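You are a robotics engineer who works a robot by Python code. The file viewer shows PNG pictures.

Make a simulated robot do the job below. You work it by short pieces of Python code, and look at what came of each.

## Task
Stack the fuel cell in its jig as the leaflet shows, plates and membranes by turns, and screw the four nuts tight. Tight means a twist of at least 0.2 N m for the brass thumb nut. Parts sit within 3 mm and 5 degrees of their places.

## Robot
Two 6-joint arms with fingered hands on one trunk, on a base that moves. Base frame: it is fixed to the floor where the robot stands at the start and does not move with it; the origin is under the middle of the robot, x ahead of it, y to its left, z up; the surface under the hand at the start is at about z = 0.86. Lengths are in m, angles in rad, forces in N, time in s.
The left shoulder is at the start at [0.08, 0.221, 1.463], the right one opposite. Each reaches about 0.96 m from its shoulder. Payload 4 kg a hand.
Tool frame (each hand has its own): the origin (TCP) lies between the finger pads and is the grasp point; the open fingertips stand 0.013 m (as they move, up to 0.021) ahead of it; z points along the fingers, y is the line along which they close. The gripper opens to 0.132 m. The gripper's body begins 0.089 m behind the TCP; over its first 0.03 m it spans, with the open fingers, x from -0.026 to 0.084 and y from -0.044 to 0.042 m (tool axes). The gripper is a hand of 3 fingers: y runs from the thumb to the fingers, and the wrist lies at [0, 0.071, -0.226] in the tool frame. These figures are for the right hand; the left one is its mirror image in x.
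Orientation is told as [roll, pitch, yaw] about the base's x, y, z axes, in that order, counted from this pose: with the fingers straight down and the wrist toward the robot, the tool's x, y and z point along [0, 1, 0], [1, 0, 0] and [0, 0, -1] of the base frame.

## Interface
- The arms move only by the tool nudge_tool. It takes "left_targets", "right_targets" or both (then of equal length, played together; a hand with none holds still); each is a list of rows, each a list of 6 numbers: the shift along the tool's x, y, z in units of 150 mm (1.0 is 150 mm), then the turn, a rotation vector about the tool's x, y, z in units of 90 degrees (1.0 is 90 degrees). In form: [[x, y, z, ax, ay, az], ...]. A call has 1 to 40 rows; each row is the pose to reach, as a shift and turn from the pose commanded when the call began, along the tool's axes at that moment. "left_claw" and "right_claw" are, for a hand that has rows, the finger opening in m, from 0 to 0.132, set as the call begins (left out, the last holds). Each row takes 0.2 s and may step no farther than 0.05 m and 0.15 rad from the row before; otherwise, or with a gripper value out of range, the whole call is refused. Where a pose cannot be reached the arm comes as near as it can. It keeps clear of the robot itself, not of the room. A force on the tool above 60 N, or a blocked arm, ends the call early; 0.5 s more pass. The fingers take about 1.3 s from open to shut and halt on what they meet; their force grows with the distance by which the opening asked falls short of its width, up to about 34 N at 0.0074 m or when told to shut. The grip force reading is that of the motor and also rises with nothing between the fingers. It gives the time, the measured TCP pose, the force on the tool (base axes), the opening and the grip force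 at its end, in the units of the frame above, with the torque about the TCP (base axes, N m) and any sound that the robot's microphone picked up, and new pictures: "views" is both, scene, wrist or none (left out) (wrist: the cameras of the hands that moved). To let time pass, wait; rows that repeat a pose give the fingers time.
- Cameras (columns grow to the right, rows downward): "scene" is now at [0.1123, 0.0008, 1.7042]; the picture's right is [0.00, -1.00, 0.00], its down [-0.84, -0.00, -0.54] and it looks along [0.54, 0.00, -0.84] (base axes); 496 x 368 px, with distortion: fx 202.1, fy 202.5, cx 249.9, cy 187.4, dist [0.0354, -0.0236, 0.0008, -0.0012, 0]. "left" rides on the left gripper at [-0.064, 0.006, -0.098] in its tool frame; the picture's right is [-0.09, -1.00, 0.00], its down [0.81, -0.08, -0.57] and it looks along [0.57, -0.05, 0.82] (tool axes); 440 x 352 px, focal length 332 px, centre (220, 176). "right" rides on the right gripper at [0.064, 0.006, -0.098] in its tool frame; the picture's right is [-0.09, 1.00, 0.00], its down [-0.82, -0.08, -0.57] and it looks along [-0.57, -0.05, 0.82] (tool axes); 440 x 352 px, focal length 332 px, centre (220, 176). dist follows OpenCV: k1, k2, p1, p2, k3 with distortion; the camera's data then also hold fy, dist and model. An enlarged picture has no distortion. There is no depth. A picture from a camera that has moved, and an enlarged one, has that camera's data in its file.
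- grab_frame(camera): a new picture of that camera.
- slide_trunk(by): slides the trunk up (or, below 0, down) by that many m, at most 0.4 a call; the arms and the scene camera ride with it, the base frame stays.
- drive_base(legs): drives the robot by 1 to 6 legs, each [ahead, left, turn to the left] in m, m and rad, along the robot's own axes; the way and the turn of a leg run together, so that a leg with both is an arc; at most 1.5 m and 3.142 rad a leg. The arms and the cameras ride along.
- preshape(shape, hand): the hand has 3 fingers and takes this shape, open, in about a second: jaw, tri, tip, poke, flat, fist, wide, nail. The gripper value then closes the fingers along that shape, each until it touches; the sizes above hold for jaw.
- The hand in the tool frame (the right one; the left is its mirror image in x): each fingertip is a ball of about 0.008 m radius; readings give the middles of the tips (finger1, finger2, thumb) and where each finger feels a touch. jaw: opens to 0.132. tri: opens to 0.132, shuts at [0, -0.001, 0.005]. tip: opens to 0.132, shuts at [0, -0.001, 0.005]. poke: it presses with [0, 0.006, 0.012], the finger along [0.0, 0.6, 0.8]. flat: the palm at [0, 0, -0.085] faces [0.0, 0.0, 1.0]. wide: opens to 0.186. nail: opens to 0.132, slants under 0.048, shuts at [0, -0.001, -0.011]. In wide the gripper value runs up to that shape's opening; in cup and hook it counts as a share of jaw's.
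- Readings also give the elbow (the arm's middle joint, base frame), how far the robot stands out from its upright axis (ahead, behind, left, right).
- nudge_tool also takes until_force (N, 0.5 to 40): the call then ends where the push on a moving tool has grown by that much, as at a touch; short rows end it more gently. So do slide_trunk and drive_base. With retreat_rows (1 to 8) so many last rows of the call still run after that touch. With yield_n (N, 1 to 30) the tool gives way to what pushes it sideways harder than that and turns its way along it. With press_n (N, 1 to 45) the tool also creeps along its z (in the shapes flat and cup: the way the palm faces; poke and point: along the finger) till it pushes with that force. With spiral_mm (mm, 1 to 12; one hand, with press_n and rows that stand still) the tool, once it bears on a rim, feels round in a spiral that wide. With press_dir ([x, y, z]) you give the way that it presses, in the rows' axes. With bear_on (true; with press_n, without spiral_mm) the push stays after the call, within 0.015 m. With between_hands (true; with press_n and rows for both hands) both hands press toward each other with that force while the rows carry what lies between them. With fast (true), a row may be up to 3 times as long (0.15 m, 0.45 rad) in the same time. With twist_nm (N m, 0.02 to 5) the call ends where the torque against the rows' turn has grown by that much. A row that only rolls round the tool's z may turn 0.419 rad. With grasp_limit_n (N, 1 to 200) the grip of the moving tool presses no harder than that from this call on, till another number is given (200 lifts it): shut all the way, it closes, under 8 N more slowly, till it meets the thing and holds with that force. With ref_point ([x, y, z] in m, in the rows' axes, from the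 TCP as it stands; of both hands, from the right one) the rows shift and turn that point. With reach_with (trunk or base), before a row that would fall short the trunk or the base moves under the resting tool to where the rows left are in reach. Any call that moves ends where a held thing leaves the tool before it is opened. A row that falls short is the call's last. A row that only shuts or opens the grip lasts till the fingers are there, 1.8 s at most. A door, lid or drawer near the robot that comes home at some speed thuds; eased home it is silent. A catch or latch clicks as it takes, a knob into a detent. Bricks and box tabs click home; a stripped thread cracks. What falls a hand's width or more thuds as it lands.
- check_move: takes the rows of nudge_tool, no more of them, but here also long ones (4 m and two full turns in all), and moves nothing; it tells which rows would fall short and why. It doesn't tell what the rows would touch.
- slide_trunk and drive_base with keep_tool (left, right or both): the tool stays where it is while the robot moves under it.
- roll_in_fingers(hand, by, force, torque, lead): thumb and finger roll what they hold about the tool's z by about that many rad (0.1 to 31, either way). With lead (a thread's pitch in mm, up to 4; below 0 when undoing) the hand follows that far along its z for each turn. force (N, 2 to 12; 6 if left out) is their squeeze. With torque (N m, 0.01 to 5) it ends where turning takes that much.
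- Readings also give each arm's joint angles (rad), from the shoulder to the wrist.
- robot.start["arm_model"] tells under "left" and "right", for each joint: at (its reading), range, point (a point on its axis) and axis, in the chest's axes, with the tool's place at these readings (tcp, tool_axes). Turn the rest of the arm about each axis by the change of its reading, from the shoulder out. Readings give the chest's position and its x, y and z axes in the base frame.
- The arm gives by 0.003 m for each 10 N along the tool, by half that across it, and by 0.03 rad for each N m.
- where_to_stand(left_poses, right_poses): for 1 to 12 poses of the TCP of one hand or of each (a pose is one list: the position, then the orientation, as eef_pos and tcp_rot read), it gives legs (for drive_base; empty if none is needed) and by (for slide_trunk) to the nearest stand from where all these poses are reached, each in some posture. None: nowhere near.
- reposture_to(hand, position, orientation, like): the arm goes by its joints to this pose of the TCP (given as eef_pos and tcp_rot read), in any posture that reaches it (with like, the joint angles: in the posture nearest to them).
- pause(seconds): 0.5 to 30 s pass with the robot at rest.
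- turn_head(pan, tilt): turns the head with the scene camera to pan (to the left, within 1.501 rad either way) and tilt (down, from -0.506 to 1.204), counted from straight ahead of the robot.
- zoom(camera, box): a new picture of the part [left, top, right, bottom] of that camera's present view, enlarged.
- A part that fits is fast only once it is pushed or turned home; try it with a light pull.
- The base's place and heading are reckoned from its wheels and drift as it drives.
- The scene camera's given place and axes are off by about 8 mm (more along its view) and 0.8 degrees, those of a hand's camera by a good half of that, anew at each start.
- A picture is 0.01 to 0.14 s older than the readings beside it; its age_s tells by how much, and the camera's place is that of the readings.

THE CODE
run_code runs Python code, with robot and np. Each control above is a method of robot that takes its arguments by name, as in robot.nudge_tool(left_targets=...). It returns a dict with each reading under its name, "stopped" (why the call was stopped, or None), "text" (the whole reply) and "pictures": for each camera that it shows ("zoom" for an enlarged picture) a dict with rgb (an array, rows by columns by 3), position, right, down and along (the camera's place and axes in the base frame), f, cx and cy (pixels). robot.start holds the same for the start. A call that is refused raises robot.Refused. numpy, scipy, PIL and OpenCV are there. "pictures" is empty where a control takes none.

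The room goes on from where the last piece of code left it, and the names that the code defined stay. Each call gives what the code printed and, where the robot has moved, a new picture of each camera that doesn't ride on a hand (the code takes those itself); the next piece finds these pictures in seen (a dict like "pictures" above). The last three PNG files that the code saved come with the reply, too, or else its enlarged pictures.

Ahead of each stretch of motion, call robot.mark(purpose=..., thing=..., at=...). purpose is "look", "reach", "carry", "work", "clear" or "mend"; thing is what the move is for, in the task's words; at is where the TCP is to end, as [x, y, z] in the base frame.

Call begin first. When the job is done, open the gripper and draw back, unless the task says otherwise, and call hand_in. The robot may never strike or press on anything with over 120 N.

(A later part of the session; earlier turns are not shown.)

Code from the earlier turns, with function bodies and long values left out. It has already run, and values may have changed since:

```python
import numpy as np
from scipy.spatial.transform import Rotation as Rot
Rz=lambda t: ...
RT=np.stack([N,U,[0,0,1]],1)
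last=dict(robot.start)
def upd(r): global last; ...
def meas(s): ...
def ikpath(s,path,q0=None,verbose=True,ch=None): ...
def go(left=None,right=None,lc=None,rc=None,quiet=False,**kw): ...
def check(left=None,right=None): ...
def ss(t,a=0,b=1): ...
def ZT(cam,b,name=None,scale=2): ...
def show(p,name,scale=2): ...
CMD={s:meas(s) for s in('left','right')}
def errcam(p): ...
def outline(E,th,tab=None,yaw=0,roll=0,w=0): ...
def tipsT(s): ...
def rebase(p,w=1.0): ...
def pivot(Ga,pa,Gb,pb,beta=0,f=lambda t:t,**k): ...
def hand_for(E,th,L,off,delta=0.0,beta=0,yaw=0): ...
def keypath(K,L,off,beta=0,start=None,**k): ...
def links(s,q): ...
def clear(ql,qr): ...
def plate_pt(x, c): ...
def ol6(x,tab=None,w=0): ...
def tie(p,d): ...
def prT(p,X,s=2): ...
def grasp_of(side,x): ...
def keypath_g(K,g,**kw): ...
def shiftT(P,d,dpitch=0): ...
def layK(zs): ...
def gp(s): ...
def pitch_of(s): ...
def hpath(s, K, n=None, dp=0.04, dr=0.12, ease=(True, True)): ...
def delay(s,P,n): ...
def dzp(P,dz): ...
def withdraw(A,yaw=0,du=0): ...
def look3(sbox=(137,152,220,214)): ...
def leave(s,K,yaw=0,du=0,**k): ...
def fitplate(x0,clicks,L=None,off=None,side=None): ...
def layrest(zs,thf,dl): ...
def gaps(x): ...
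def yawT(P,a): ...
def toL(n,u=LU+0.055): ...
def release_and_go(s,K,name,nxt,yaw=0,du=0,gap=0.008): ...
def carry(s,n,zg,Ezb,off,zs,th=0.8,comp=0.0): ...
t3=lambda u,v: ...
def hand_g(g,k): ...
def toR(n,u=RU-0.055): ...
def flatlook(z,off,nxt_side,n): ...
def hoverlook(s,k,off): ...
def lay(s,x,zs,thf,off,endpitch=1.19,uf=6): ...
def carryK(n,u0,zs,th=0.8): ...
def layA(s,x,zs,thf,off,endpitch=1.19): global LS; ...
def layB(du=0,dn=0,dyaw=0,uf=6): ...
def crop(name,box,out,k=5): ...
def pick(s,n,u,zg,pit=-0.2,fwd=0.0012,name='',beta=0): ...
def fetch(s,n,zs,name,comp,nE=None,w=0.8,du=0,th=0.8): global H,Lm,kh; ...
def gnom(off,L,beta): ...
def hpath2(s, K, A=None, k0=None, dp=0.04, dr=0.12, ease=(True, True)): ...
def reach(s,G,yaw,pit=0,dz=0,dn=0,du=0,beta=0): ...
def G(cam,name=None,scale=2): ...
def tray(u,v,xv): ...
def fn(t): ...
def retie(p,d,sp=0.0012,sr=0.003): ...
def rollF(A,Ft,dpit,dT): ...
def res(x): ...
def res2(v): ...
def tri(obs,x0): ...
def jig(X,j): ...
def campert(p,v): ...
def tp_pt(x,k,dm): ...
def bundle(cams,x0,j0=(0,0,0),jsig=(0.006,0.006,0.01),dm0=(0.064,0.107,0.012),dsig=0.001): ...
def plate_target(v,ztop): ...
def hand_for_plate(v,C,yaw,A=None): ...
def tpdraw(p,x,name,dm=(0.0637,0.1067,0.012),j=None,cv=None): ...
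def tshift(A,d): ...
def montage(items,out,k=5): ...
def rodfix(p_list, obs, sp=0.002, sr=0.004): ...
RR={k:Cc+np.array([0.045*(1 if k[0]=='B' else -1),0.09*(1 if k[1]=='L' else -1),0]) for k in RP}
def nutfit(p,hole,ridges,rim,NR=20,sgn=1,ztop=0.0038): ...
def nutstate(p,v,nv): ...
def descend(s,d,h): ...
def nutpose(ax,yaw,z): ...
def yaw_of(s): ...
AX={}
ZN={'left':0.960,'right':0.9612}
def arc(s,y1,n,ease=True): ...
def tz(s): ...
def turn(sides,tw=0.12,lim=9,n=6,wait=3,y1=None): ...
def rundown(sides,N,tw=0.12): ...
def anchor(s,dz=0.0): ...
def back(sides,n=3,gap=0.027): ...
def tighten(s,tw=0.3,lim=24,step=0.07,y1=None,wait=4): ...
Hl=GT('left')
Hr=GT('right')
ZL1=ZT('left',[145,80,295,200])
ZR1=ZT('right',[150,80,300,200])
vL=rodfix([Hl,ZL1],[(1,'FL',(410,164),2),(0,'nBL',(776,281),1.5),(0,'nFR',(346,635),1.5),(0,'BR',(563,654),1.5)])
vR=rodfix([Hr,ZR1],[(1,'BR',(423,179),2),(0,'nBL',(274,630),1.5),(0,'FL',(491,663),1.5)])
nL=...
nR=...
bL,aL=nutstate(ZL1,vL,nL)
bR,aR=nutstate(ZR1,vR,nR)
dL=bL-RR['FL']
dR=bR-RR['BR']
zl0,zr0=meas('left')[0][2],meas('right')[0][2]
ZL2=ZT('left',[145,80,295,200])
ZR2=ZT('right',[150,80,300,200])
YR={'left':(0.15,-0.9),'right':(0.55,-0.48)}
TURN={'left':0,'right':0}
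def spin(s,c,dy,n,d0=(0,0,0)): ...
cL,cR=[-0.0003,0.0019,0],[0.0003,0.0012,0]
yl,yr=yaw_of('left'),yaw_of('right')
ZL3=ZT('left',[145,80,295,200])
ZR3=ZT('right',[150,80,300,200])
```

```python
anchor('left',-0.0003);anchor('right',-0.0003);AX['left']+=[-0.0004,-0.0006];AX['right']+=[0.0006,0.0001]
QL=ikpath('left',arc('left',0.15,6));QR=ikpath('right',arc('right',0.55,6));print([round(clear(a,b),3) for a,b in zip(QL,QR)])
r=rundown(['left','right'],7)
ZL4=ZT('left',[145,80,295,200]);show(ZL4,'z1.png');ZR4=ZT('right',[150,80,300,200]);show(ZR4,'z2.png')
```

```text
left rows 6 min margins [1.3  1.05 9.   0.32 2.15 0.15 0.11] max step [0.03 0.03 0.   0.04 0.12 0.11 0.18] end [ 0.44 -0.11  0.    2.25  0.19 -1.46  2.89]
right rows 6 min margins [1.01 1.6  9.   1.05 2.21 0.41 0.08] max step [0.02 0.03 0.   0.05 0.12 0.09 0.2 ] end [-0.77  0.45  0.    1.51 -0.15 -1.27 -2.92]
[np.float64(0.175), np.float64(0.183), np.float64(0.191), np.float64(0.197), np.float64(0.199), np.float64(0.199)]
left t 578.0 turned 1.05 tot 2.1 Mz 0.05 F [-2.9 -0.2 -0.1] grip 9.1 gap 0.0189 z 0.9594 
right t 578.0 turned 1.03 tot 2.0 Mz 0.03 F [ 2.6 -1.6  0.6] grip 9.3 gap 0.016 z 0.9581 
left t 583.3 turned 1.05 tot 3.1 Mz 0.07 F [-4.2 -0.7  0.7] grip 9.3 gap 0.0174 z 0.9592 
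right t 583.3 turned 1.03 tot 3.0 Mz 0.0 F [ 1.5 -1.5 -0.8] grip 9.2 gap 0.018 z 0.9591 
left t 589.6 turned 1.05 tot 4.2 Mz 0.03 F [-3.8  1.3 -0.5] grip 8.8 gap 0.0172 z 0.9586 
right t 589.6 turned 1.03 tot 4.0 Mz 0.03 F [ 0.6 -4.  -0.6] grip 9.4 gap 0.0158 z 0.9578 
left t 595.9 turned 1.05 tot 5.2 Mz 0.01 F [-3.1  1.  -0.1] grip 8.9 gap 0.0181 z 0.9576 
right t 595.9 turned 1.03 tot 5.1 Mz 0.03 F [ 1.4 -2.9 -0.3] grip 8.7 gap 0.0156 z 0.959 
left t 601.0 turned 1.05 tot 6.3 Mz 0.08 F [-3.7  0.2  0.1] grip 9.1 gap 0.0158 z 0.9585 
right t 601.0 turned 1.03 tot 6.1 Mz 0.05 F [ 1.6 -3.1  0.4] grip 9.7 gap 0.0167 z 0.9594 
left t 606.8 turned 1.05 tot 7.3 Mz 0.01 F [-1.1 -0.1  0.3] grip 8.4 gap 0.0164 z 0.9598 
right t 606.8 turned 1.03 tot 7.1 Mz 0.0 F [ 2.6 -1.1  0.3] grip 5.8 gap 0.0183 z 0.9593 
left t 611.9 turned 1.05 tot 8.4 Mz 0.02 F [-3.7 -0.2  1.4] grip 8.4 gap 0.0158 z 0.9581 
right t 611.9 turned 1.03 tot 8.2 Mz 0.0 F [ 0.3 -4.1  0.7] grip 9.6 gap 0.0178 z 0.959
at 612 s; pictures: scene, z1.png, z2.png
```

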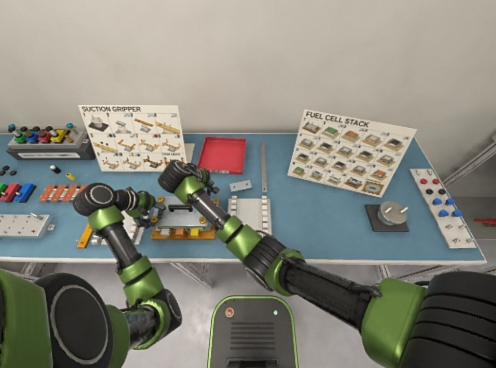

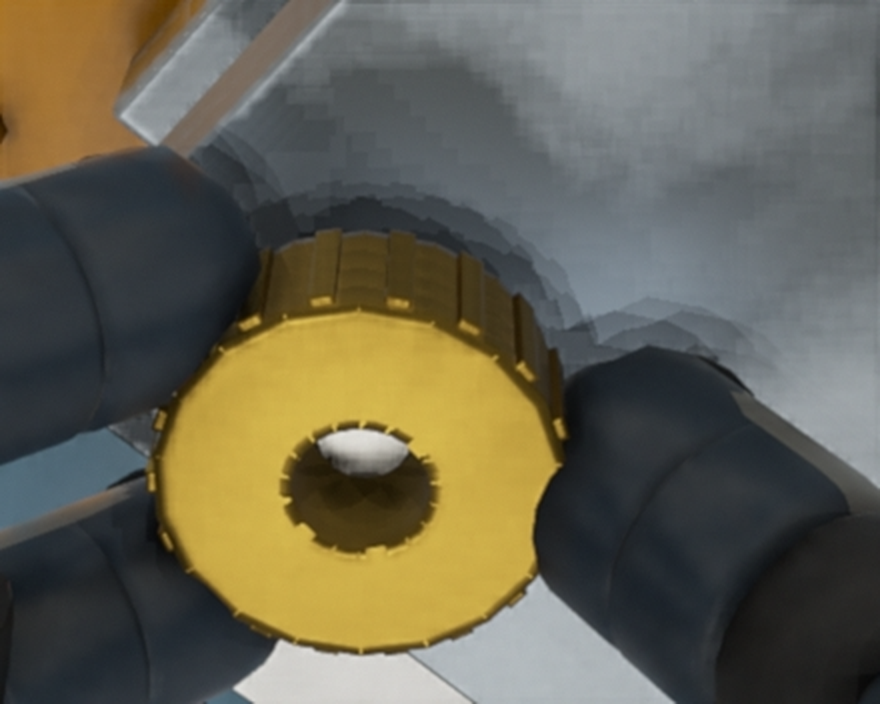

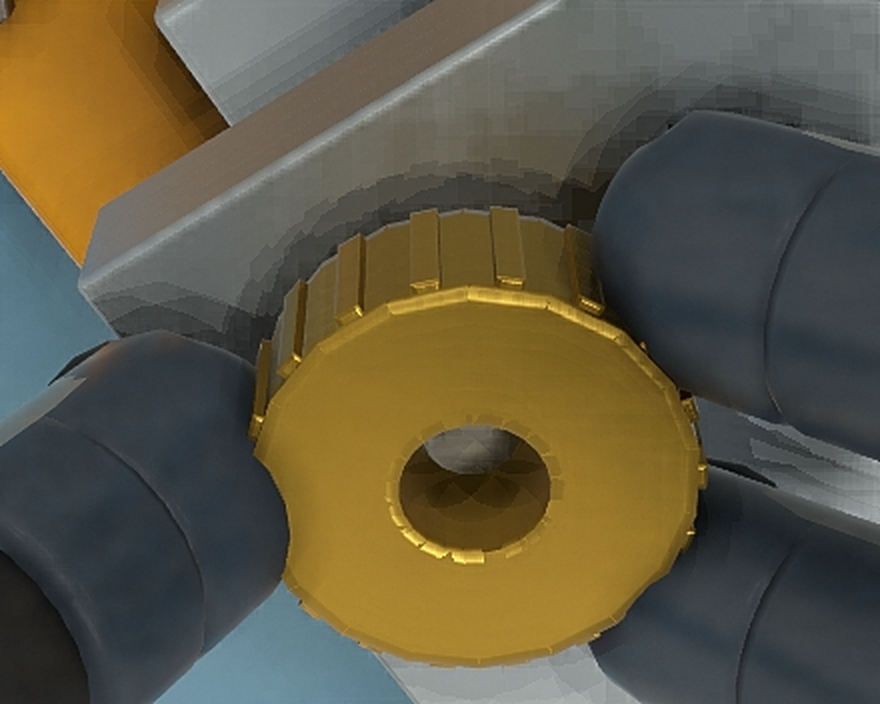

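```python
AX['left']+=[-0.0007,0];AX['right']+=[0.0003,-0.0006]
r=rundown(['left','right'],7)
if not r['stopped']:
    ZN['left']-=0.0006;ZN['right']-=0.0004
    r=rundown(['left','right'],7)
ZL4=ZT('left',[145,80,295,200]);show(ZL4,'z1.png');ZR4=ZT('right',[150,80,300,200]);show(ZR4,'z2.png')
```

```text
left t 616.8 turned 1.05 tot 9.4 Mz 0.04 F [-4.4  2.5 -0.8] grip 9.3 gap 0.018 z 0.9578 
right t 616.8 turned 1.03 tot 9.2 Mz 0.02 F [-0.8 -4.6 -0.3] grip 9.3 gap 0.018 z 0.9606 
left t 622.2 turned 1.05 tot 10.5 Mz 0.05 F [-4.3  1.5  0.5] grip 9.0 gap 0.0176 z 0.9582 
right t 622.2 turned 1.03 tot 10.2 Mz 0.03 F [-0.8 -3.9  0.2] grip 9.0 gap 0.0187 z 0.9589 
left t 627.8 turned 1.05 tot 11.5 Mz 0.04 F [ 0.2 -0.2 -0.1] grip 6.6 gap 0.0178 z 0.9591 
right t 627.8 turned 1.03 tot 11.2 Mz 0.03 F [-1.2 -3.9  0.6] grip 8.9 gap 0.02 z 0.9597 
left t 633.9 turned 1.05 tot 12.6 Mz 0.03 F [-1.3  1.3  0.5] grip 6.3 gap 0.0169 z 0.9599 
right t 633.9 turned 1.03 tot 12.3 Mz 0.06 F [-2.7 -4.9 -0.9] grip 9.2 gap 0.0169 z 0.9599 
left t 640.7 turned 1.05 tot 13.6 Mz 0.03 F [-3.2  0.4  0.2] grip 8.9 gap 0.019 z 0.9588 
right t 640.7 turned 1.03 tot 13.3 Mz 0.01 F [-1.2 -3.8  0.2] grip 8.6 gap 0.0163 z 0.9593 
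left t 647.0 turned 1.05 tot 14.7 Mz 0.01 F [-2.   1.2 -0.3] grip 8.5 gap 0.0157 z 0.9591 
right t 647.0 turned 1.03 tot 14.3 Mz 0.06 F [-0.7 -4.  -0.1] grip 9.1 gap 0.0183 z 0.96 
left t 653.5 turned 1.05 tot 15.7 Mz 0.05 F [-3.1  1.4 -1.4] grip 8.6 gap 0.0165 z 0.9589 
right t 653.5 turned 1.03 tot 15.4 Mz 0.0 F [-1.9 -3.5  0.4] grip 9.1 gap 0.0197 z 0.9594 
left t 659.2 turned 1.05 tot 16.8 Mz 0.02 F [-2.3  1.6  0.2] grip 9.2 gap 0.0167 z 0.96 
right t 659.2 turned 1.03 tot 16.4 Mz 0.02 F [-2.2 -3.9  0.3] grip 9.0 gap 0.0184 z 0.9593 
left t 665.1 turned 1.05 tot 17.8 Mz 0.02 F [-4.1  2.1 -0.1] grip 8.9 gap 0.0165 z 0.9579 
right t 665.1 turned 1.03 tot 17.4 Mz 0.08 F [-1.  -5.9 -0.5] grip 9.2 gap 0.0174 z 0.9584 
left t 670.9 turned 1.05 tot 18.9 Mz 0.01 F [ 0.9 -2.2 -0.4] grip 9.0 gap 0.0156 z 0.958 
right t 670.9 turned 1.03 tot 18.5 Mz 0.05 F [-2.7 -5.3 -0.4] grip 9.3 gap 0.0185 z 0.9591 
left t 677.9 turned 1.05 tot 19.9 Mz 0.07 F [0.9 2.4 0.7] grip 8.6 gap 0.0172 z 0.9585 
right t 677.9 turned 1.03 tot 19.5 Mz 0.05 F [-3.3 -4.8  0.3] grip 8.9 gap 0.0195 z 0.9596 
left t 684.1 turned 1.05 tot 21.0 Mz 0.02 F [0.8 0.8 0. ] grip 5.8 gap 0.0183 z 0.9596 
right t 684.1 turned 1.03 tot 20.5 Mz 0.04 F [-3.5 -6.3 -0.6] grip 9.2 gap 0.0178 z 0.9587 
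left t 690.4 turned 1.05 tot 22.0 Mz 0.05 F [-0.5  1.4  0.2] grip 7.5 gap 0.0174 z 0.9589 
right t 690.4 turned 1.03 tot 21.5 Mz 0.05 F [-2.1 -5.9 -0.6] grip 9.0 gap 0.0163 z 0.9579 
left t 696.8 turned 1.05 tot 23.1 Mz 0.05 F [-0.3  3.3  0.2] grip 9.0 gap 0.0179 z 0.9579 
right t 696.8 turned 1.03 tot 22.6 Mz 0.05 F [-4.2 -6.4 -0.3] grip 9.1 gap 0.0189 z 0.9577
at 697 s; pictures: scene, z1.png, z2.png
```

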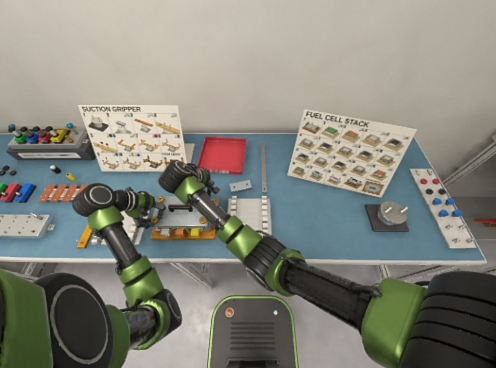

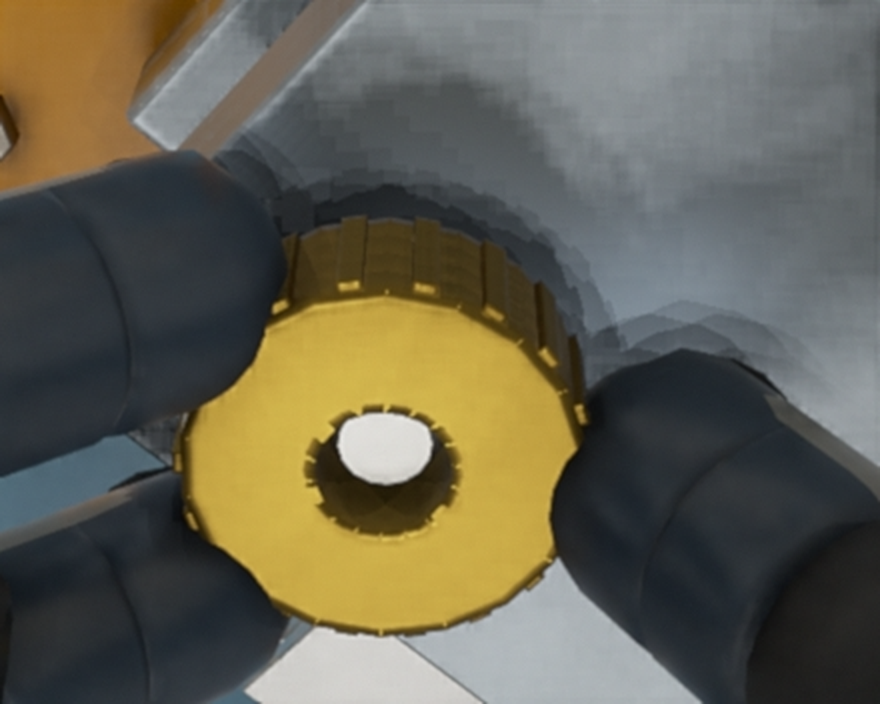

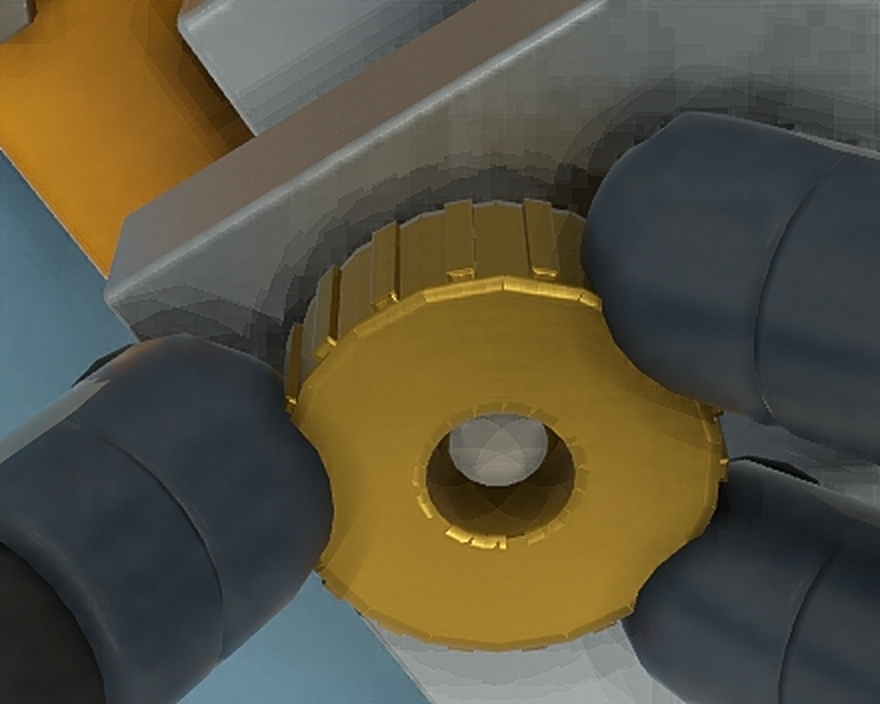

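```python
import inspect
AX['right']=AX['right']+np.array([-0.0009,-0.0015]); AX['left']=AX['left']+np.array([0,0.0005])
robot.mark(purpose='work',thing='front-left and rear-right nuts',at=[float(v) for v in CMD['left'][0]])
r=rundown(['left','right'],8)
print(r['stopped'])
ZT('left',[145,80,295,200],'a.png',1);ZT('right',[150,80,300,200],'b.png',1)
```

```text
left t 702.8 turned 1.05 tot 24.1 Mz 0.02 F [ 2.4  2.6 -0.2] grip 9.2 gap 0.0184 z 0.9571 
right t 702.8 turned 1.03 tot 23.6 Mz 0.02 F [-4.4 -4.3  0.2] grip 8.7 gap 0.0154 z 0.9601 
left t 709.5 turned 1.05 tot 25.2 Mz 0.08 F [-0.9  5.   0.2] grip 9.6 gap 0.0186 z 0.958 
right t 709.5 turned 1.03 tot 24.6 Mz 0.07 F [-3.3 -4.8  1.8] grip 8.9 gap 0.0173 z 0.9589 
left t 715.6 turned 1.05 tot 26.2 Mz 0.06 F [-0.4  0.9  0.1] grip 6.0 gap 0.019 z 0.9579 
right t 715.6 turned 1.03 tot 25.7 Mz 0.04 F [-3.6 -3.1  0.7] grip 8.8 gap 0.0167 z 0.9593 
STOPPED stopped in row 9 (left hand): the torque grew by the amount asked; the commanded pose is now the measured one
left T [0.3425 0.8933 0.9579] err mm [0. 0. 0.] rot [0. 0. 0.] gap 0.0156 grip 9.2 F [2.4 0.4 0.3] q [ 0.58  0.01  0.    2.13  0.72 -1.88  2.08]
right T [0.4352 0.7142 0.959 ] err mm [0. 0. 0.] rot [0. 0. 0.] gap 0.017 grip 8.9 F [-1.3 -2.8  0.3] q [-0.86  0.56  0.    1.34 -0.65 -1.64 -2.03]
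clock: 721.8 | left_touch: [[-0.0092, 0.0096, 0.0049], [0.0071, 0.0107, 0.0049], [0.0002, -0.0118, 0.0036]] | right_touch: [[0.0078, 0.0118, 0.0053], [-0.0096, 0.0134, 0.0061], [-0.001, -0.0092, 0.0026]] | left joints allow a turn about the tool's z of: [0.175, -1.047] | right joints allow a turn about the tool's z of: [0.698, -0.873] | stopped in row 9 (left hand): the torque grew by the amount asked; the commanded pose is now the measured one
left t 721.8 turned 0.94 tot 27.1 Mz 0.09 F [2.4 0.4 0.3] grip 9.2 gap 0.0156 z 0.9579 
right t 721.8 turned 0.93 tot 26.6 Mz -0.02 F [-1.3 -2.8  0.3] grip 8.9 gap 0.017 z 0.959 
stopped in row 9 (left hand): the torque grew by the amount asked; the commanded pose is now the measured one
at 722 s; pictures: scene, a.png, b.png
```

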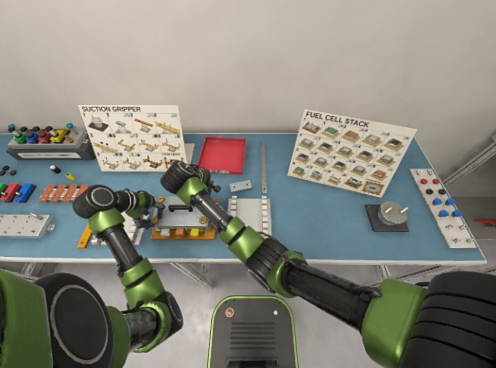

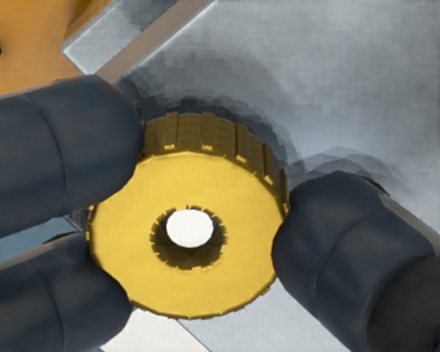

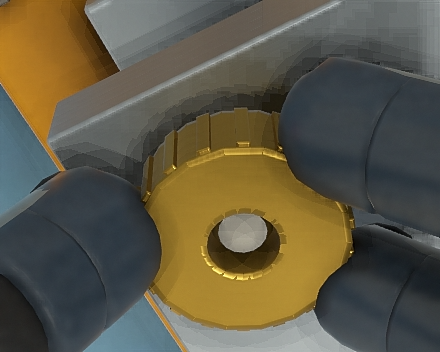

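```python
anchor('left');anchor('right')
print(AX,ZN)
robot.mark(purpose='work',thing='rear-right nut',at=[float(v) for v in CMD['right'][0]])
r=rundown(['right'],5)
print(r['stopped'])
ZT('right',[150,80,300,200],'b.png',1)
```

```text
{'left': array([0.3419, 0.894 ]), 'right': array([0.4344, 0.7145])} {'left': np.float64(0.9579), 'right': np.float64(0.9590062999485501)}
right t 727.1 turned 1.03 tot 27.6 Mz 0.1 F [-4.8 -2.8  0.9] grip 9.2 gap 0.018 z 0.9582 
STOPPED stopped in row 7 (right hand): the torque grew by the amount asked; the commanded pose is now the measured one
right T [0.4349 0.7145 0.9579] err mm [0. 0. 0.] rot [0. 0. 0.] gap 0.0176 grip 9.0 F [ 0.  -1.1  0.6] q [-0.83  0.49  0.    1.46 -0.49 -1.44 -2.39]
clock: 732.8 | left_touch: [[-0.0091, 0.0099, 0.0047], [0.0076, 0.0108, 0.0044], [0.0011, -0.0118, 0.0033]] | right_touch: [[0.007, 0.0091, 0.004], [-0.0082, 0.0138, 0.0043], [0.0016, -0.01, 0.0023]] | right joints allow a turn about the tool's z of: [1.047, -0.524] | stopped in row 7 (right hand): the torque grew by the amount asked; the commanded pose is now the measured one
right t 732.8 turned 0.53 tot 28.2 Mz 0.08 F [ 0.  -1.1  0.6] grip 9.0 gap 0.0176 z 0.9579 
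stopped in row 7 (right hand): the torque grew by the amount asked; the commanded pose is now the measured one
at 733 s; pictures: scene, b.png
```

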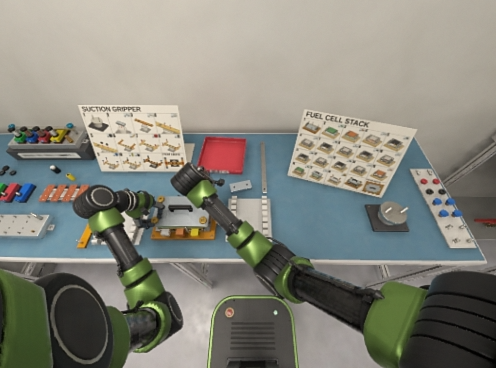

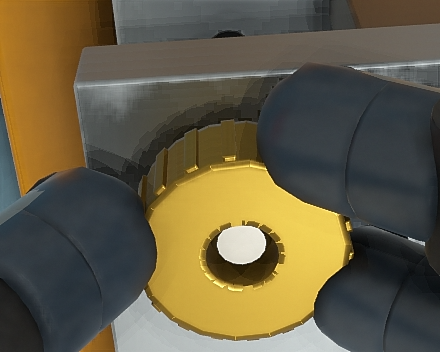

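```python
anchor('left');anchor('right')
print(AX,ZN)
ZN['left']=0.958;ZN['right']=0.958
robot.mark(purpose='work',thing='rear-right and front-left nuts',at=[float(v) for v in CMD['right'][0]])
back(['left','right'])
r=tighten('right')
print(r['stopped'])
ZT('right',[150,80,300,200],'b.png',1);ZT('left',[145,80,295,200],'a.png',1)
```

```text
{'left': array([0.3419, 0.894 ]), 'right': array([0.434 , 0.7145])} {'left': np.float64(0.9579), 'right': np.float64(0.95790269999595)}
 grip 24.1 M0 [0.0, 0.02, -0.08] [[0.0064, 0.0077, 0.0036], [-0.0087, 0.0115, 0.0055], [-0.0018, -0.0102, 0.0032]]
STOPPED stopped in row 8 (right hand): the torque grew by the amount asked; the commanded pose is now the measured one
right T [0.4348 0.7104 0.9574] err mm [0. 0. 0.] rot [0. 0. 0.] gap 0.0144 grip 24.2 F [ 0.2 -4.  -0.6] q [-0.83  0.48  0.    1.48 -0.47 -1.43 -2.43]
clock: 739.9 | right_touch: [[0.0063, 0.0061, 0.0032], [-0.0109, 0.014, 0.0043], [-0.0008, -0.0092, 0.0033]] | right joints allow a turn about the tool's z of: [1.047, -0.524] | stopped in row 8 (right hand): the torque grew by the amount asked; the commanded pose is now the measured one
right turned 0.49 M [0.07, 0.06, 0.23] F [ 0.2 -4.  -0.6] grip 24.2 [[0.0063, 0.0061, 0.0032], [-0.0109, 0.014, 0.0043], [-0.0008, -0.0092, 0.0033]] []
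stopped in row 8 (right hand): the torque grew by the amount asked; the commanded pose is now the measured one
at 740 s; pictures: scene, b.png, a.png
```

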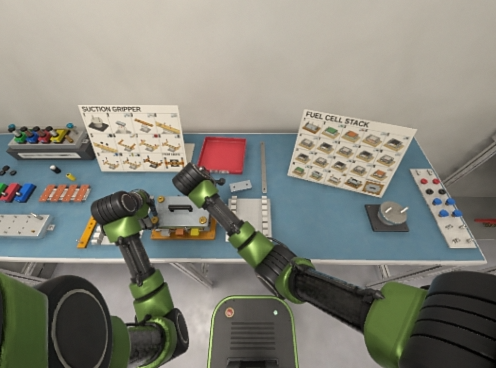

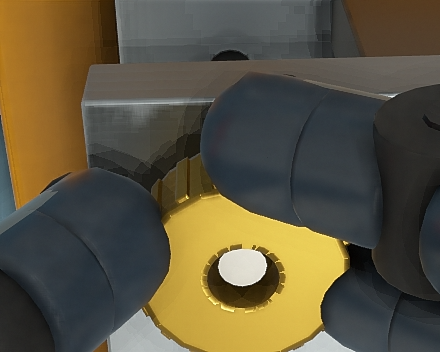

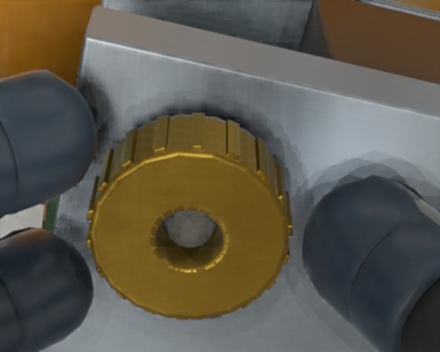

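```python
def tighten2(s,target=0.32,lim=24,step=0.07,y1=None,wait=4):
    y0=yaw_of(s);y1=YR[s][1] if y1 is None else y1;n=int(np.ceil((y0-y1)/step))
    go(**{s:[CMD[s]]*wait,('lc' if s=='left' else 'rc'):0.0},grasp_limit_n=lim,quiet=True)
    m0=last[s+'_moment'][2]
    print(' grip',last[s+'_grip_force'],'M0',last[s+'_moment'],'F0',(RT.T@last[s+'_ft_force']).round(1),last.get(s+'_touch'))
    r=go(**{s:arc(s,y1,n,ease=False)},twist_nm=float(np.clip(target-m0,0.1,0.45)),quiet=True);TURN[s]+=y0-yaw_of(s)
    print(s,'turned %.2f'%(y0-yaw_of(s)),'M',last[s+'_moment'],'F',(RT.T@last[s+'_ft_force']).round(1),'grip',last[s+'_grip_force'],last.get(s+'_touch'),[l for l in r['text'].split('\n') if 'sound' in l or 'heard' in l])
    return r
robot.mark(purpose='work',thing='front-left nut',at=[float(v) for v in CMD['left'][0]])
pz=ZT('left',[145,80,295,200],'a0.png',1)
back(['right'],gap=0.03)
r=tighten2('left')
ZT('left',[145,80,295,200],'a.png',1);ZT('right',[150,80,300,200],'b.png',1)
```

```text
grip 23.9 M0 [0.03, 0.04, 0.07] F0 [ 3.  -0.6  0.8] [[-0.0079, 0.0092, 0.0043], [0.007, 0.0119, 0.0056], [0.0011, -0.0107, 0.0034]]
STOPPED stopped in row 8 (left hand): the torque grew by the amount asked; the commanded pose is now the measured one
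left T [0.3433 0.8951 0.9595] err mm [0. 0. 0.] rot [0. 0. 0.] gap 0.0182 grip 24.1 F [ 0.1 -0.6 -0.2] q [ 0.54 -0.06  0.    2.21  0.51 -1.63  2.45]
clock: 749.0 | left_touch: [[-0.0091, 0.0093, 0.0048], [0.0073, 0.0117, 0.0054], [0.0008, -0.0109, 0.0028]] | left joints allow a turn about the tool's z of: [0.698, -0.524] | stopped in row 8 (left hand): the torque grew by the amount asked; the commanded pose is now the measured one
left turned 0.46 M [0.02, 0.05, 0.28] F [ 0.1 -0.6 -0.2] grip 24.1 [[-0.0091, 0.0093, 0.0048], [0.0073, 0.0117, 0.0054], [0.0008, -0.0109, 0.0028]] []
at 749 s; pictures: scene, a0.png, a.png, b.png
```

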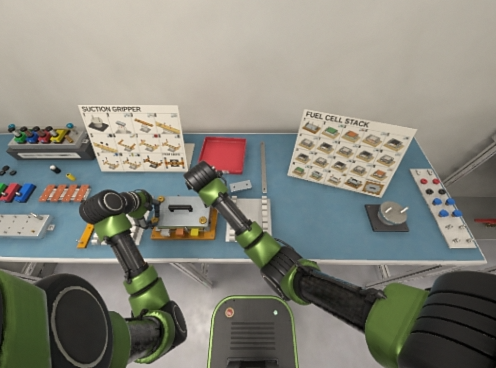

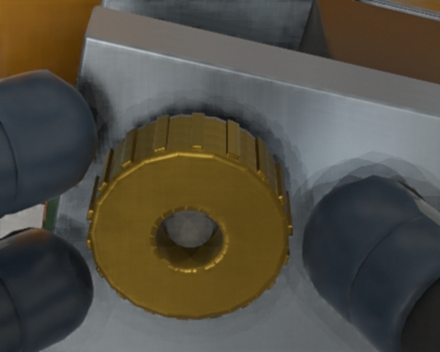

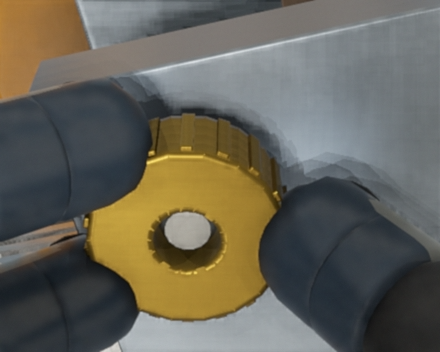

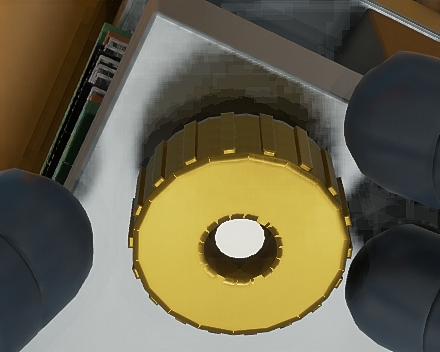

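```python
robot.mark(purpose='work',thing='rear-right nut',at=[float(v) for v in CMD['right'][0]])
AX['right']=np.array([0.4333,0.7141]);ZN['right']=0.958
go(left=[CMD['left']],right=[nutpose(AX['right'],yaw_of('right'),ZN['right'])],lc=0.034,quiet=True)
ZT('right',[150,80,300,200],'b0.png',1)
r=tighten2('right')
ZT('right',[150,80,300,200],'b.png',1)
```

```text
grip 23.8 M0 [0.03, 0.04, 0.11] F0 [ 2.8  1.6 -0.1] [[0.0069, 0.0123, 0.0043], [-0.0082, 0.0123, 0.005], [0.0007, -0.01, 0.0039]]
STOPPED stopped in row 9 (right hand): the torque grew by the amount asked; the commanded pose is now the measured one
right T [0.435  0.7116 0.9572] err mm [0. 0. 0.] rot [0. 0. 0.] gap 0.0176 grip 23.9 F [ 1.7 -4.9 -1.1] q [-0.83  0.48  0.    1.47 -0.48 -1.44 -2.4 ]
clock: 755.2 | right_touch: [[0.0062, 0.0085, 0.003], [-0.011, 0.0145, 0.0047], [-0.001, -0.0091, 0.0032]] | right joints allow a turn about the tool's z of: [1.047, -0.524] | stopped in row 9 (right hand): the torque grew by the amount asked; the commanded pose is now the measured one
right turned 0.51 M [0.08, 0.04, 0.22] F [ 1.7 -4.9 -1.1] grip 23.9 [[0.0062, 0.0085, 0.003], [-0.011, 0.0145, 0.0047], [-0.001, -0.0091, 0.0032]] []
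at 755 s; pictures: scene, b0.png, b.png
```

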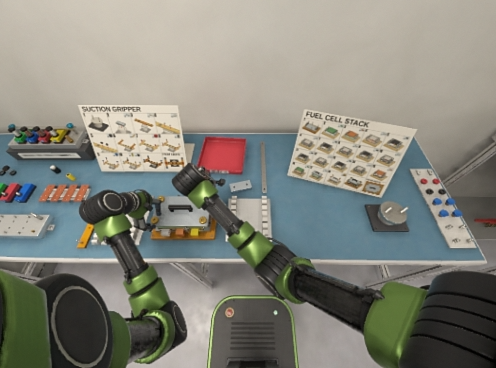

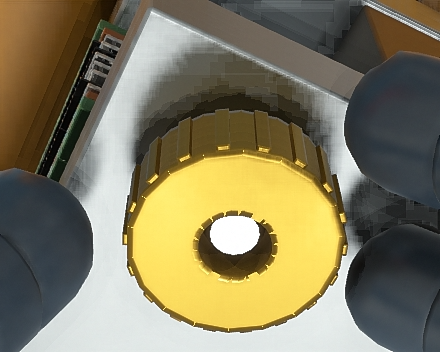

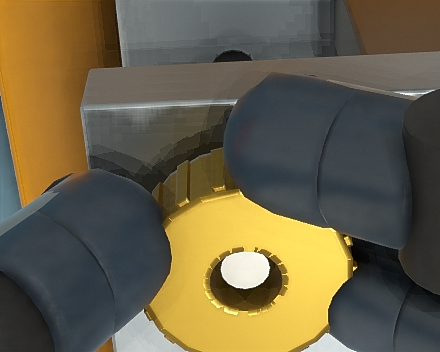

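```python
print('left free M',last['left_moment'],last['left_ft_force'])
def twist_about(s,ax,d,n):
    p_,R_=CMD[s];c=RT@np.array([ax[0],ax[1],0.0]);out=[]
    for t in np.arange(1,n+1)/n:
        Q=Rot.from_rotvec([0,0,-d*t]).as_matrix();out.append((c+Q@(p_-c),Q@R_))
    return out
pa=twist_about('right',AX['right'],0.14,3)
r=go(right=pa+[pa[-1]]*2,twist_nm=0.14)
print(last['right_moment'],last['right_ft_force'],last['right_fingertips'],last['right_touch'])
ZT('right',[150,80,300,200],'b.png',1)
```

```text
left free M [0.02, -0.02, 0.0] [1.3, 0.3, 0.6]
STOPPED stopped in row 4 (right hand): the torque grew by the amount asked; the commanded pose is now the measured one
right T [0.4363 0.7109 0.957 ] err mm [0. 0. 0.] rot [0. 0. 0.] gap 0.0176 grip 24.0 F [ 0.6 -1.6  0. ] q [-0.84  0.49  0.    1.45 -0.53 -1.48 -2.31]
clock: 756.5 | right_touch: [[0.0063, 0.0088, 0.0017], [-0.0108, 0.0147, 0.0053], [0.0, -0.0099, 0.0026]] | right joints allow a turn about the tool's z of: [1.047, -0.698] | stopped in row 4 (right hand): the torque grew by the amount asked; the commanded pose is now the measured one
[0.04, 0.01, 0.25] [-0.9, -1.5, 0.0] [[0.0118, 0.0075, 0.0034], [-0.0117, 0.0185, 0.0047], [-0.0001, -0.015, 0.003]] [[0.0063, 0.0088, 0.0017], [-0.0108, 0.0147, 0.0053], [0.0, -0.0099, 0.0026]]
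at 756 s; pictures: scene, b.png
```

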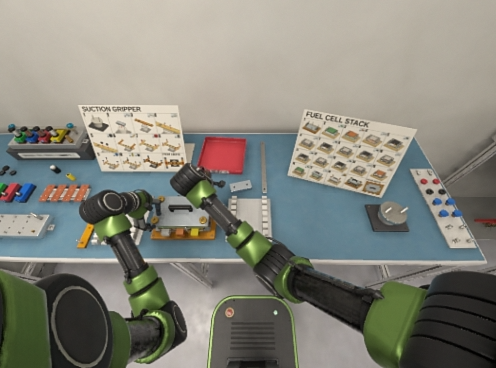

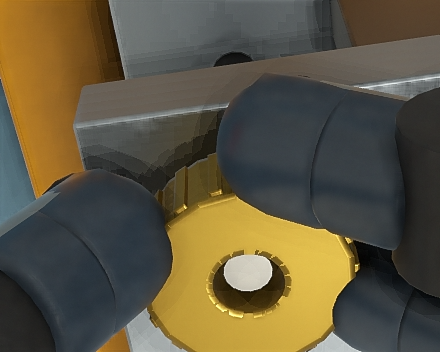

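```python
def hop(s,ax1,yaw1,z1=0.958,zt=0.985,n=11,hold=2):
    anchor(s);a0=AX[s].copy();z0=ZN[s];y0=yaw_of(s);ax1=np.array(ax1)
    out=[nutpose(a0,y0,z0)]*hold
    for t in np.arange(1,n+1)/n:
        h=ss(t,0.16,0.84);up=ss(t,-0.03,0.36);dn=ss(t,0.64,1.0)
        out.append(nutpose(a0+(ax1-a0)*h,y0+(yaw1-y0)*h,z0+(zt-z0)*up+(z1-zt)*dn))
    return out
PL=hop('left',(0.4333,0.894),0.05,n=13);PR=hop('right',(0.3428,0.7152),0.6,n=13)
for a,b in zip(PL,PR): print((RT.T@a[0]).round(4),(RT.T@b[0]).round(4))
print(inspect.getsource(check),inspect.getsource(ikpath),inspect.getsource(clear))
```

```text
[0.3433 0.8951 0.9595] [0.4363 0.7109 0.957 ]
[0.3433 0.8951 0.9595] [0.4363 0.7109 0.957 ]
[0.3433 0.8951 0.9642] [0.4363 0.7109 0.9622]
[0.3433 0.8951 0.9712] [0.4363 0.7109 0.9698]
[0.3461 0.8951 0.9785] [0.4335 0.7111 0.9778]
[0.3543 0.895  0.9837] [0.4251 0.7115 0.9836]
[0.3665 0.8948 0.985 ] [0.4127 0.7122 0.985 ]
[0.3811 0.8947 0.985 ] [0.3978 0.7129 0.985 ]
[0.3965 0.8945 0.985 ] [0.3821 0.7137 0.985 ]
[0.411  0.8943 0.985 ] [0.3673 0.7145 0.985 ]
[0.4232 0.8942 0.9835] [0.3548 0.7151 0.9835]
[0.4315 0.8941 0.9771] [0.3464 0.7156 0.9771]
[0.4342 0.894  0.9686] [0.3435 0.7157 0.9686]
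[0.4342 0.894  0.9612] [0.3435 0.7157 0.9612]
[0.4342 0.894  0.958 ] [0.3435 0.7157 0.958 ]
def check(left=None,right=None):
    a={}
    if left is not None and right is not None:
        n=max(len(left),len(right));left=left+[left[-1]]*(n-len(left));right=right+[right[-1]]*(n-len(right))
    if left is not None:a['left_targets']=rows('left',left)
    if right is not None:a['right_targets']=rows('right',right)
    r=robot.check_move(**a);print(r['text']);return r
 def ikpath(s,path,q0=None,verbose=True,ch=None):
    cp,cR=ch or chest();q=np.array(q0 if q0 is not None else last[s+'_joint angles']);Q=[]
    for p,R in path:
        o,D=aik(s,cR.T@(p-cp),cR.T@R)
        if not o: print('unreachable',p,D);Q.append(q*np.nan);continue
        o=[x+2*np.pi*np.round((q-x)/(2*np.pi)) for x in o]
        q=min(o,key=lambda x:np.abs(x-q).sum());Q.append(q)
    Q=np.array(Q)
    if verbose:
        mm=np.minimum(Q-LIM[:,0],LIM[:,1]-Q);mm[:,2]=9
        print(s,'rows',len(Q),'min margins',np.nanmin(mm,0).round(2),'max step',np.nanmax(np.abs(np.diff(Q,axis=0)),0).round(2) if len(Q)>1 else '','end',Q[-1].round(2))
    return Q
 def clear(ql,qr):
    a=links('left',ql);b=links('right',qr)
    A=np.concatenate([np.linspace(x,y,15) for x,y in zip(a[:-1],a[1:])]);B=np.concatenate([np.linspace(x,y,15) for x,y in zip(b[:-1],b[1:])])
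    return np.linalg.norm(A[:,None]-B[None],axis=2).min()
at 756 s; pictures: none, as the robot has not moved
```

```python
PR=[PR[0]]+PR; PL=[PL[0]]+PL
QL=ikpath('left',PL);QR=ikpath('right',PR)
cl=[clear(a,b) for a,b in zip(QL,QR)];print(np.round(cl,3))
r=check(PL,PR)
if min(cl)>=0.14:
    robot.mark(purpose='reach',thing='rear-left and front-right nuts',at=[float(v) for v in PL[-1][0]])
    r=go(left=PL,right=PR,lc=0.036,rc=0.036)
    ZT('left',[145,80,295,200],'a.png',1);ZT('right',[150,80,300,200],'b.png',1)
    print(last['left_moment'],last['right_moment'])
```

```text
left rows 16 min margins [1.34 1.1  9.   0.34 2.35 0.34 0.13] max step [0.03 0.03 0.   0.03 0.05 0.03 0.07] end [ 0.36  0.11  0.    2.    0.2  -1.43  2.87]
right rows 16 min margins [0.97 1.44 9.   0.79 2.33 0.51 0.13] max step [0.01 0.04 0.   0.06 0.06 0.02 0.09] end [-0.9   0.29  0.    1.75 -0.2  -1.37 -2.86]
[0.195 0.195 0.195 0.195 0.195 0.194 0.192 0.188 0.182 0.181 0.18  0.17  0.164 0.161 0.162 0.162]
every row is in reach
left fingertips at the last pose, as now bent (base frame): [[0.96, 0.253, 0.951], [0.942, 0.237, 0.951], [0.985, 0.207, 0.953]]
right fingertips at the last pose, as now bent (base frame): [[0.76, 0.177, 0.955], [0.757, 0.203, 0.953], [0.786, 0.182, 0.955]]
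left T [0.4346 0.8925 0.956 ] err mm [ 0.5 -1.5 -2. ] rot [ 0.003 -0.001 -0.008] gap 0.0356 grip 0.0 F [ 0.4  0.3 -0.6] q [ 0.36  0.1   0.    2.01  0.2  -1.44  2.86]
right T [0.3417 0.7163 0.9565] err mm [-1.8  0.6 -1.5] rot [ 0.002 -0.005 -0.011] gap 0.0358 grip 0.0 F [ 1.  -0.8  0.1] q [-0.92  0.28  0.    1.77 -0.22 -1.38 -2.84]
clock: 760.0 | left joints allow a turn about the tool's z of: [1.222, 0.0] | right joints allow a turn about the tool's z of: [1.396, 0.0]
[-0.01, 0.01, 0.0] [-0.02, 0.02, -0.03]
at 760 s; pictures: scene, a.png, b.png
```

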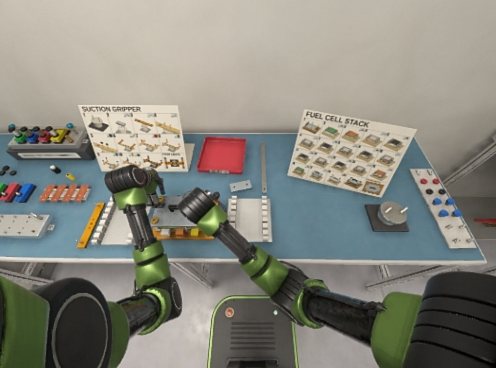

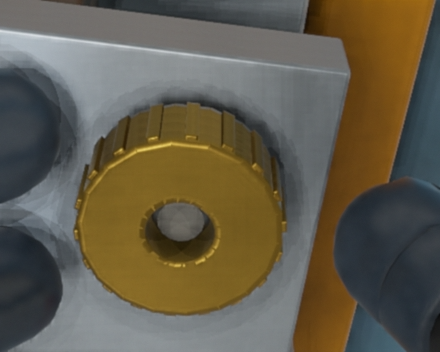

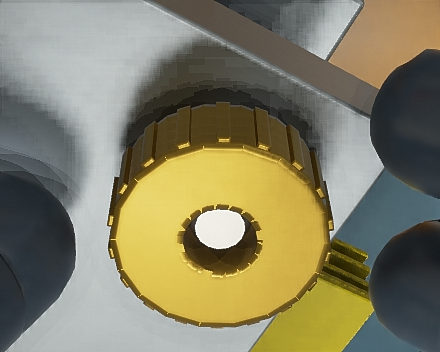

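```python
AX['left']=np.array([0.4332,0.894]);AX['right']=np.array([0.3430,0.7153]);ZN['left']=ZN['right']=0.959
YR['left']=(0.05,-1.05);YR['right']=(0.6,-0.5)
robot.mark(purpose='work',thing='rear-left and front-right nuts',at=[float(v) for v in CMD['left'][0]])
go(left=[nutpose(AX['left'],0.05,0.959)]*4,right=[nutpose(AX['right'],0.6,0.959)]*4,lc=0.0,rc=0.0,grasp_limit_n=24)
print(last['left_moment'],last['right_moment'])
ZT('left',[145,80,295,200],'a0.png',1)
def twist(s,target=0.32,step=0.07):
    y0=yaw_of(s);y1=YR[s][1];n=int(np.ceil((y0-y1)/step));m0=last[s+'_moment'][2]
    r=go(**{s:arc(s,y1,n,ease=False)},twist_nm=float(np.clip(target-m0,0.1,0.45)),quiet=True);TURN[s]+=y0-yaw_of(s)
    print(s,'m0',m0,'turned %.2f'%(y0-yaw_of(s)),'M',last[s+'_moment'],'F',(RT.T@last[s+'_ft_force']).round(1),'grip',last[s+'_grip_force'],last.get(s+'_touch'),[l for l in r['text'].split('\n') if 'sound' in l or 'heard' in l])
    return r
if min(last['left_grip_force'],last['right_grip_force'])>20:
    twist('left');twist('right',0.34)
ZT('left',[145,80,295,200],'a.png',1);ZT('right',[150,80,300,200],'b.png',1)
```

```text
left T [0.435  0.8928 0.9563] err mm [ 0.9 -1.3 -2.7] rot [ 0.003 -0.001 -0.008] gap 0.016 grip 16.4 F [0.5 0.2 0.7] q [ 0.36  0.11  0.    2.01  0.2  -1.44  2.86]
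right T [0.3417 0.7162 0.9566] err mm [-2.   0.3 -2.4] rot [ 0.001 -0.003 -0.011] gap 0.017 grip 16.3 F [ 0.3  0.3 -0.2] q [-0.92  0.28  0.    1.77 -0.22 -1.38 -2.84]
clock: 761.3 | left_mean force: [0.38, 0.21, -0.03] | left_touch: [[-0.0087, 0.0127, 0.0043], [0.0068, 0.0098, 0.0049], [0.0008, -0.0098, 0.0045]] | right_mean force: [-0.12, -0.27, 0.29] | right_touch: [[0.0056, 0.0104, 0.0064], [-0.007, 0.0091, 0.0053], [0.0015, -0.0125, 0.0035]] | left joints allow a turn about the tool's z of: [1.222, 0.0] | right joints allow a turn about the tool's z of: [1.396, 0.0]
[0.0, 0.02, 0.03] [0.02, 0.01, 0.04]
at 761 s; pictures: scene, a0.png, a.png, b.png
```

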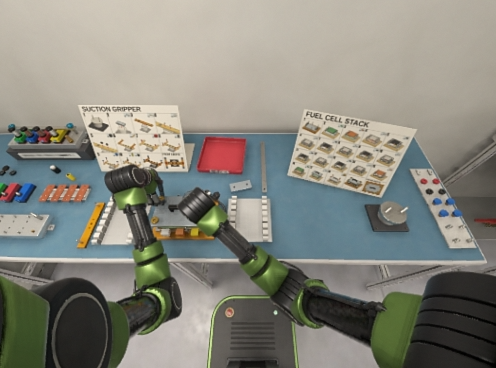

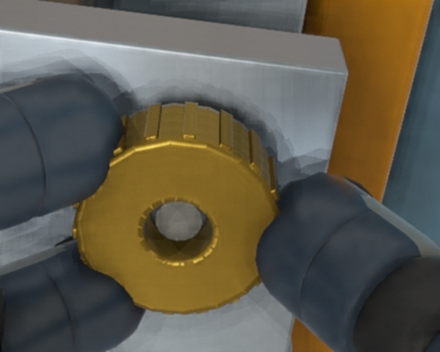

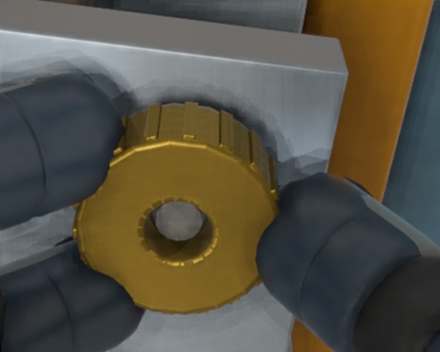

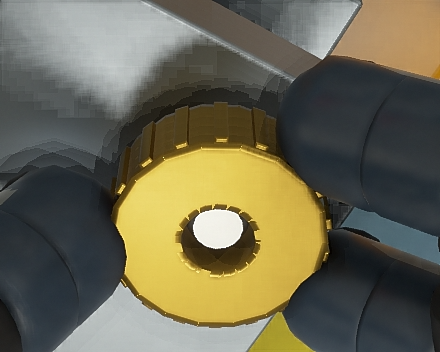

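```python
r=upd(robot.pause(seconds=0.5));print(last['left_grip_force'],last['right_grip_force'],last['left_moment'],last['right_moment'])
if min(last['left_grip_force'],last['right_grip_force'])>20:
    twist('left');twist('right',0.34)
    ZT('left',[145,80,295,200],'a.png',1);ZT('right',[150,80,300,200],'b.png',1)
```

```text
19.1 16.2 [0.01, 0.01, 0.05] [0.01, 0.02, 0.04]
at 762 s; pictures: scene
```

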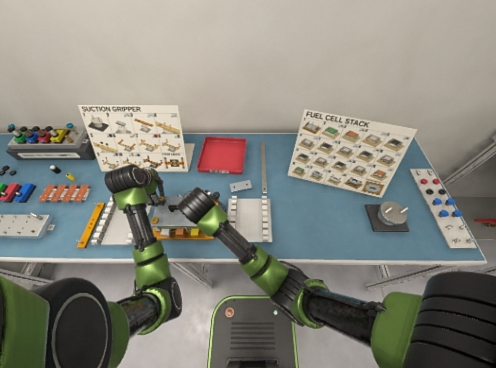

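```python
r=tighten2('left',wait=2)
ZT('left',[145,80,295,200],'a.png',1)
```

```text
grip 23.6 M0 [0.02, 0.04, 0.01] F0 [ 2.5 -0.5  0.3] [[-0.0085, 0.013, 0.0053], [0.0074, 0.0102, 0.0043], [0.0014, -0.0102, 0.0027]]
STOPPED stopped in row 10 (left hand): the torque grew by the amount asked; the commanded pose is now the measured one
left T [0.4325 0.8893 0.9562] err mm [0. 0. 0.] rot [0. 0. 0.] gap 0.0159 grip 24.2 F [-0.8 -2.7 -0.5] q [ 0.44  0.16  0.    1.94  0.57 -1.66  2.33]
clock: 766.5 | left_touch: [[-0.0115, 0.0149, 0.0048], [0.006, 0.0085, 0.0023], [-0.0011, -0.0081, 0.0034]] | right_touch: [[0.0085, 0.0098, 0.0044], [-0.0079, 0.0096, 0.0048], [0.0005, -0.0117, 0.003]] | left joints allow a turn about the tool's z of: [0.524, -0.698] | stopped in row 10 (left hand): the torque grew by the amount asked; the commanded pose is now the measured one
left turned 0.60 M [0.04, 0.01, 0.25] F [-0.8 -2.7 -0.5] grip 24.2 [[-0.0115, 0.0149, 0.0048], [0.006, 0.0085, 0.0023], [-0.0011, -0.0081, 0.0034]] []
at 767 s; pictures: scene, a.png
```

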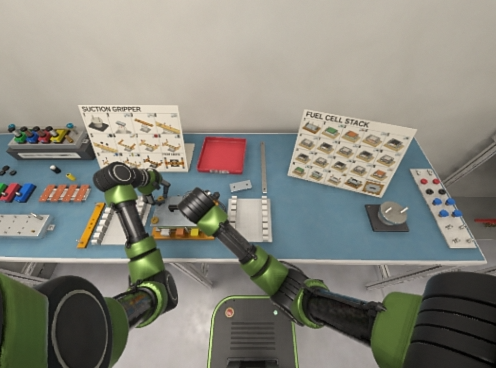

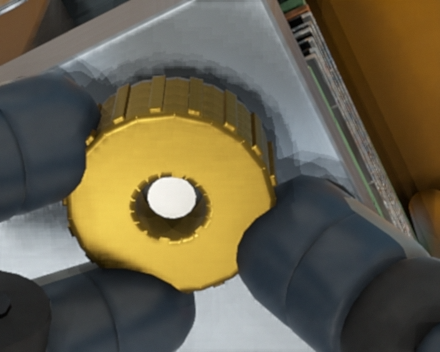

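```python
robot.mark(purpose='work',thing='front-right nut',at=[float(v) for v in CMD['right'][0]])
go(left=[CMD['left']]*2,right=[CMD['right']]*2,lc=0.038,rc=0.0,grasp_limit_n=24,quiet=True)
print(last['right_grip_force'],last['right_moment'],last['right_touch'],last['left_finger_gap'],last['left_moment'])
if last['right_grip_force']>21: r=twist('right',0.33)
else: r=tighten2('right',target=0.33,wait=2)
ZT('right',[150,80,300,200],'b.png',1);ZT('left',[145,80,295,200],'a.png',1)
```

```text
16.6 [0.01, 0.03, 0.03] [[0.0078, 0.0104, 0.0042], [-0.008, 0.0093, 0.004], [0.0006, -0.0117, 0.003]] 0.0377 [0.01, -0.04, 0.01]
 grip 16.7 M0 [0.05, 0.04, 0.03] F0 [-0.   0.3 -0.5] [[0.0065, 0.0104, 0.0043], [-0.008, 0.0089, 0.005], [0.0008, -0.0119, 0.0027]]
STOPPED stopped in row 4 (right hand): the torque grew by the amount asked; the commanded pose is now the measured one
right T [0.3426 0.7162 0.957 ] err mm [0. 0. 0.] rot [0. 0. 0.] gap 0.0177 grip 23.8 F [ 0.2 -0.8 -0.9] q [-0.93  0.3   0.    1.75 -0.32 -1.42 -2.69]
clock: 770.2 | right_touch: [[0.0063, 0.0104, 0.0042], [-0.0099, 0.0096, 0.0054], [0.0008, -0.0123, 0.0035]] | right joints allow a turn about the tool's z of: [1.222, -0.175] | stopped in row 4 (right hand): the torque grew by the amount asked; the commanded pose is now the measured one
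right turned 0.17 M [0.02, 0.01, 0.35] F [ 0.2 -0.8 -0.9] grip 23.8 [[0.0063, 0.0104, 0.0042], [-0.0099, 0.0096, 0.0054], [0.0008, -0.0123, 0.0035]] []
at 770 s; pictures: scene, b.png, a.png
```

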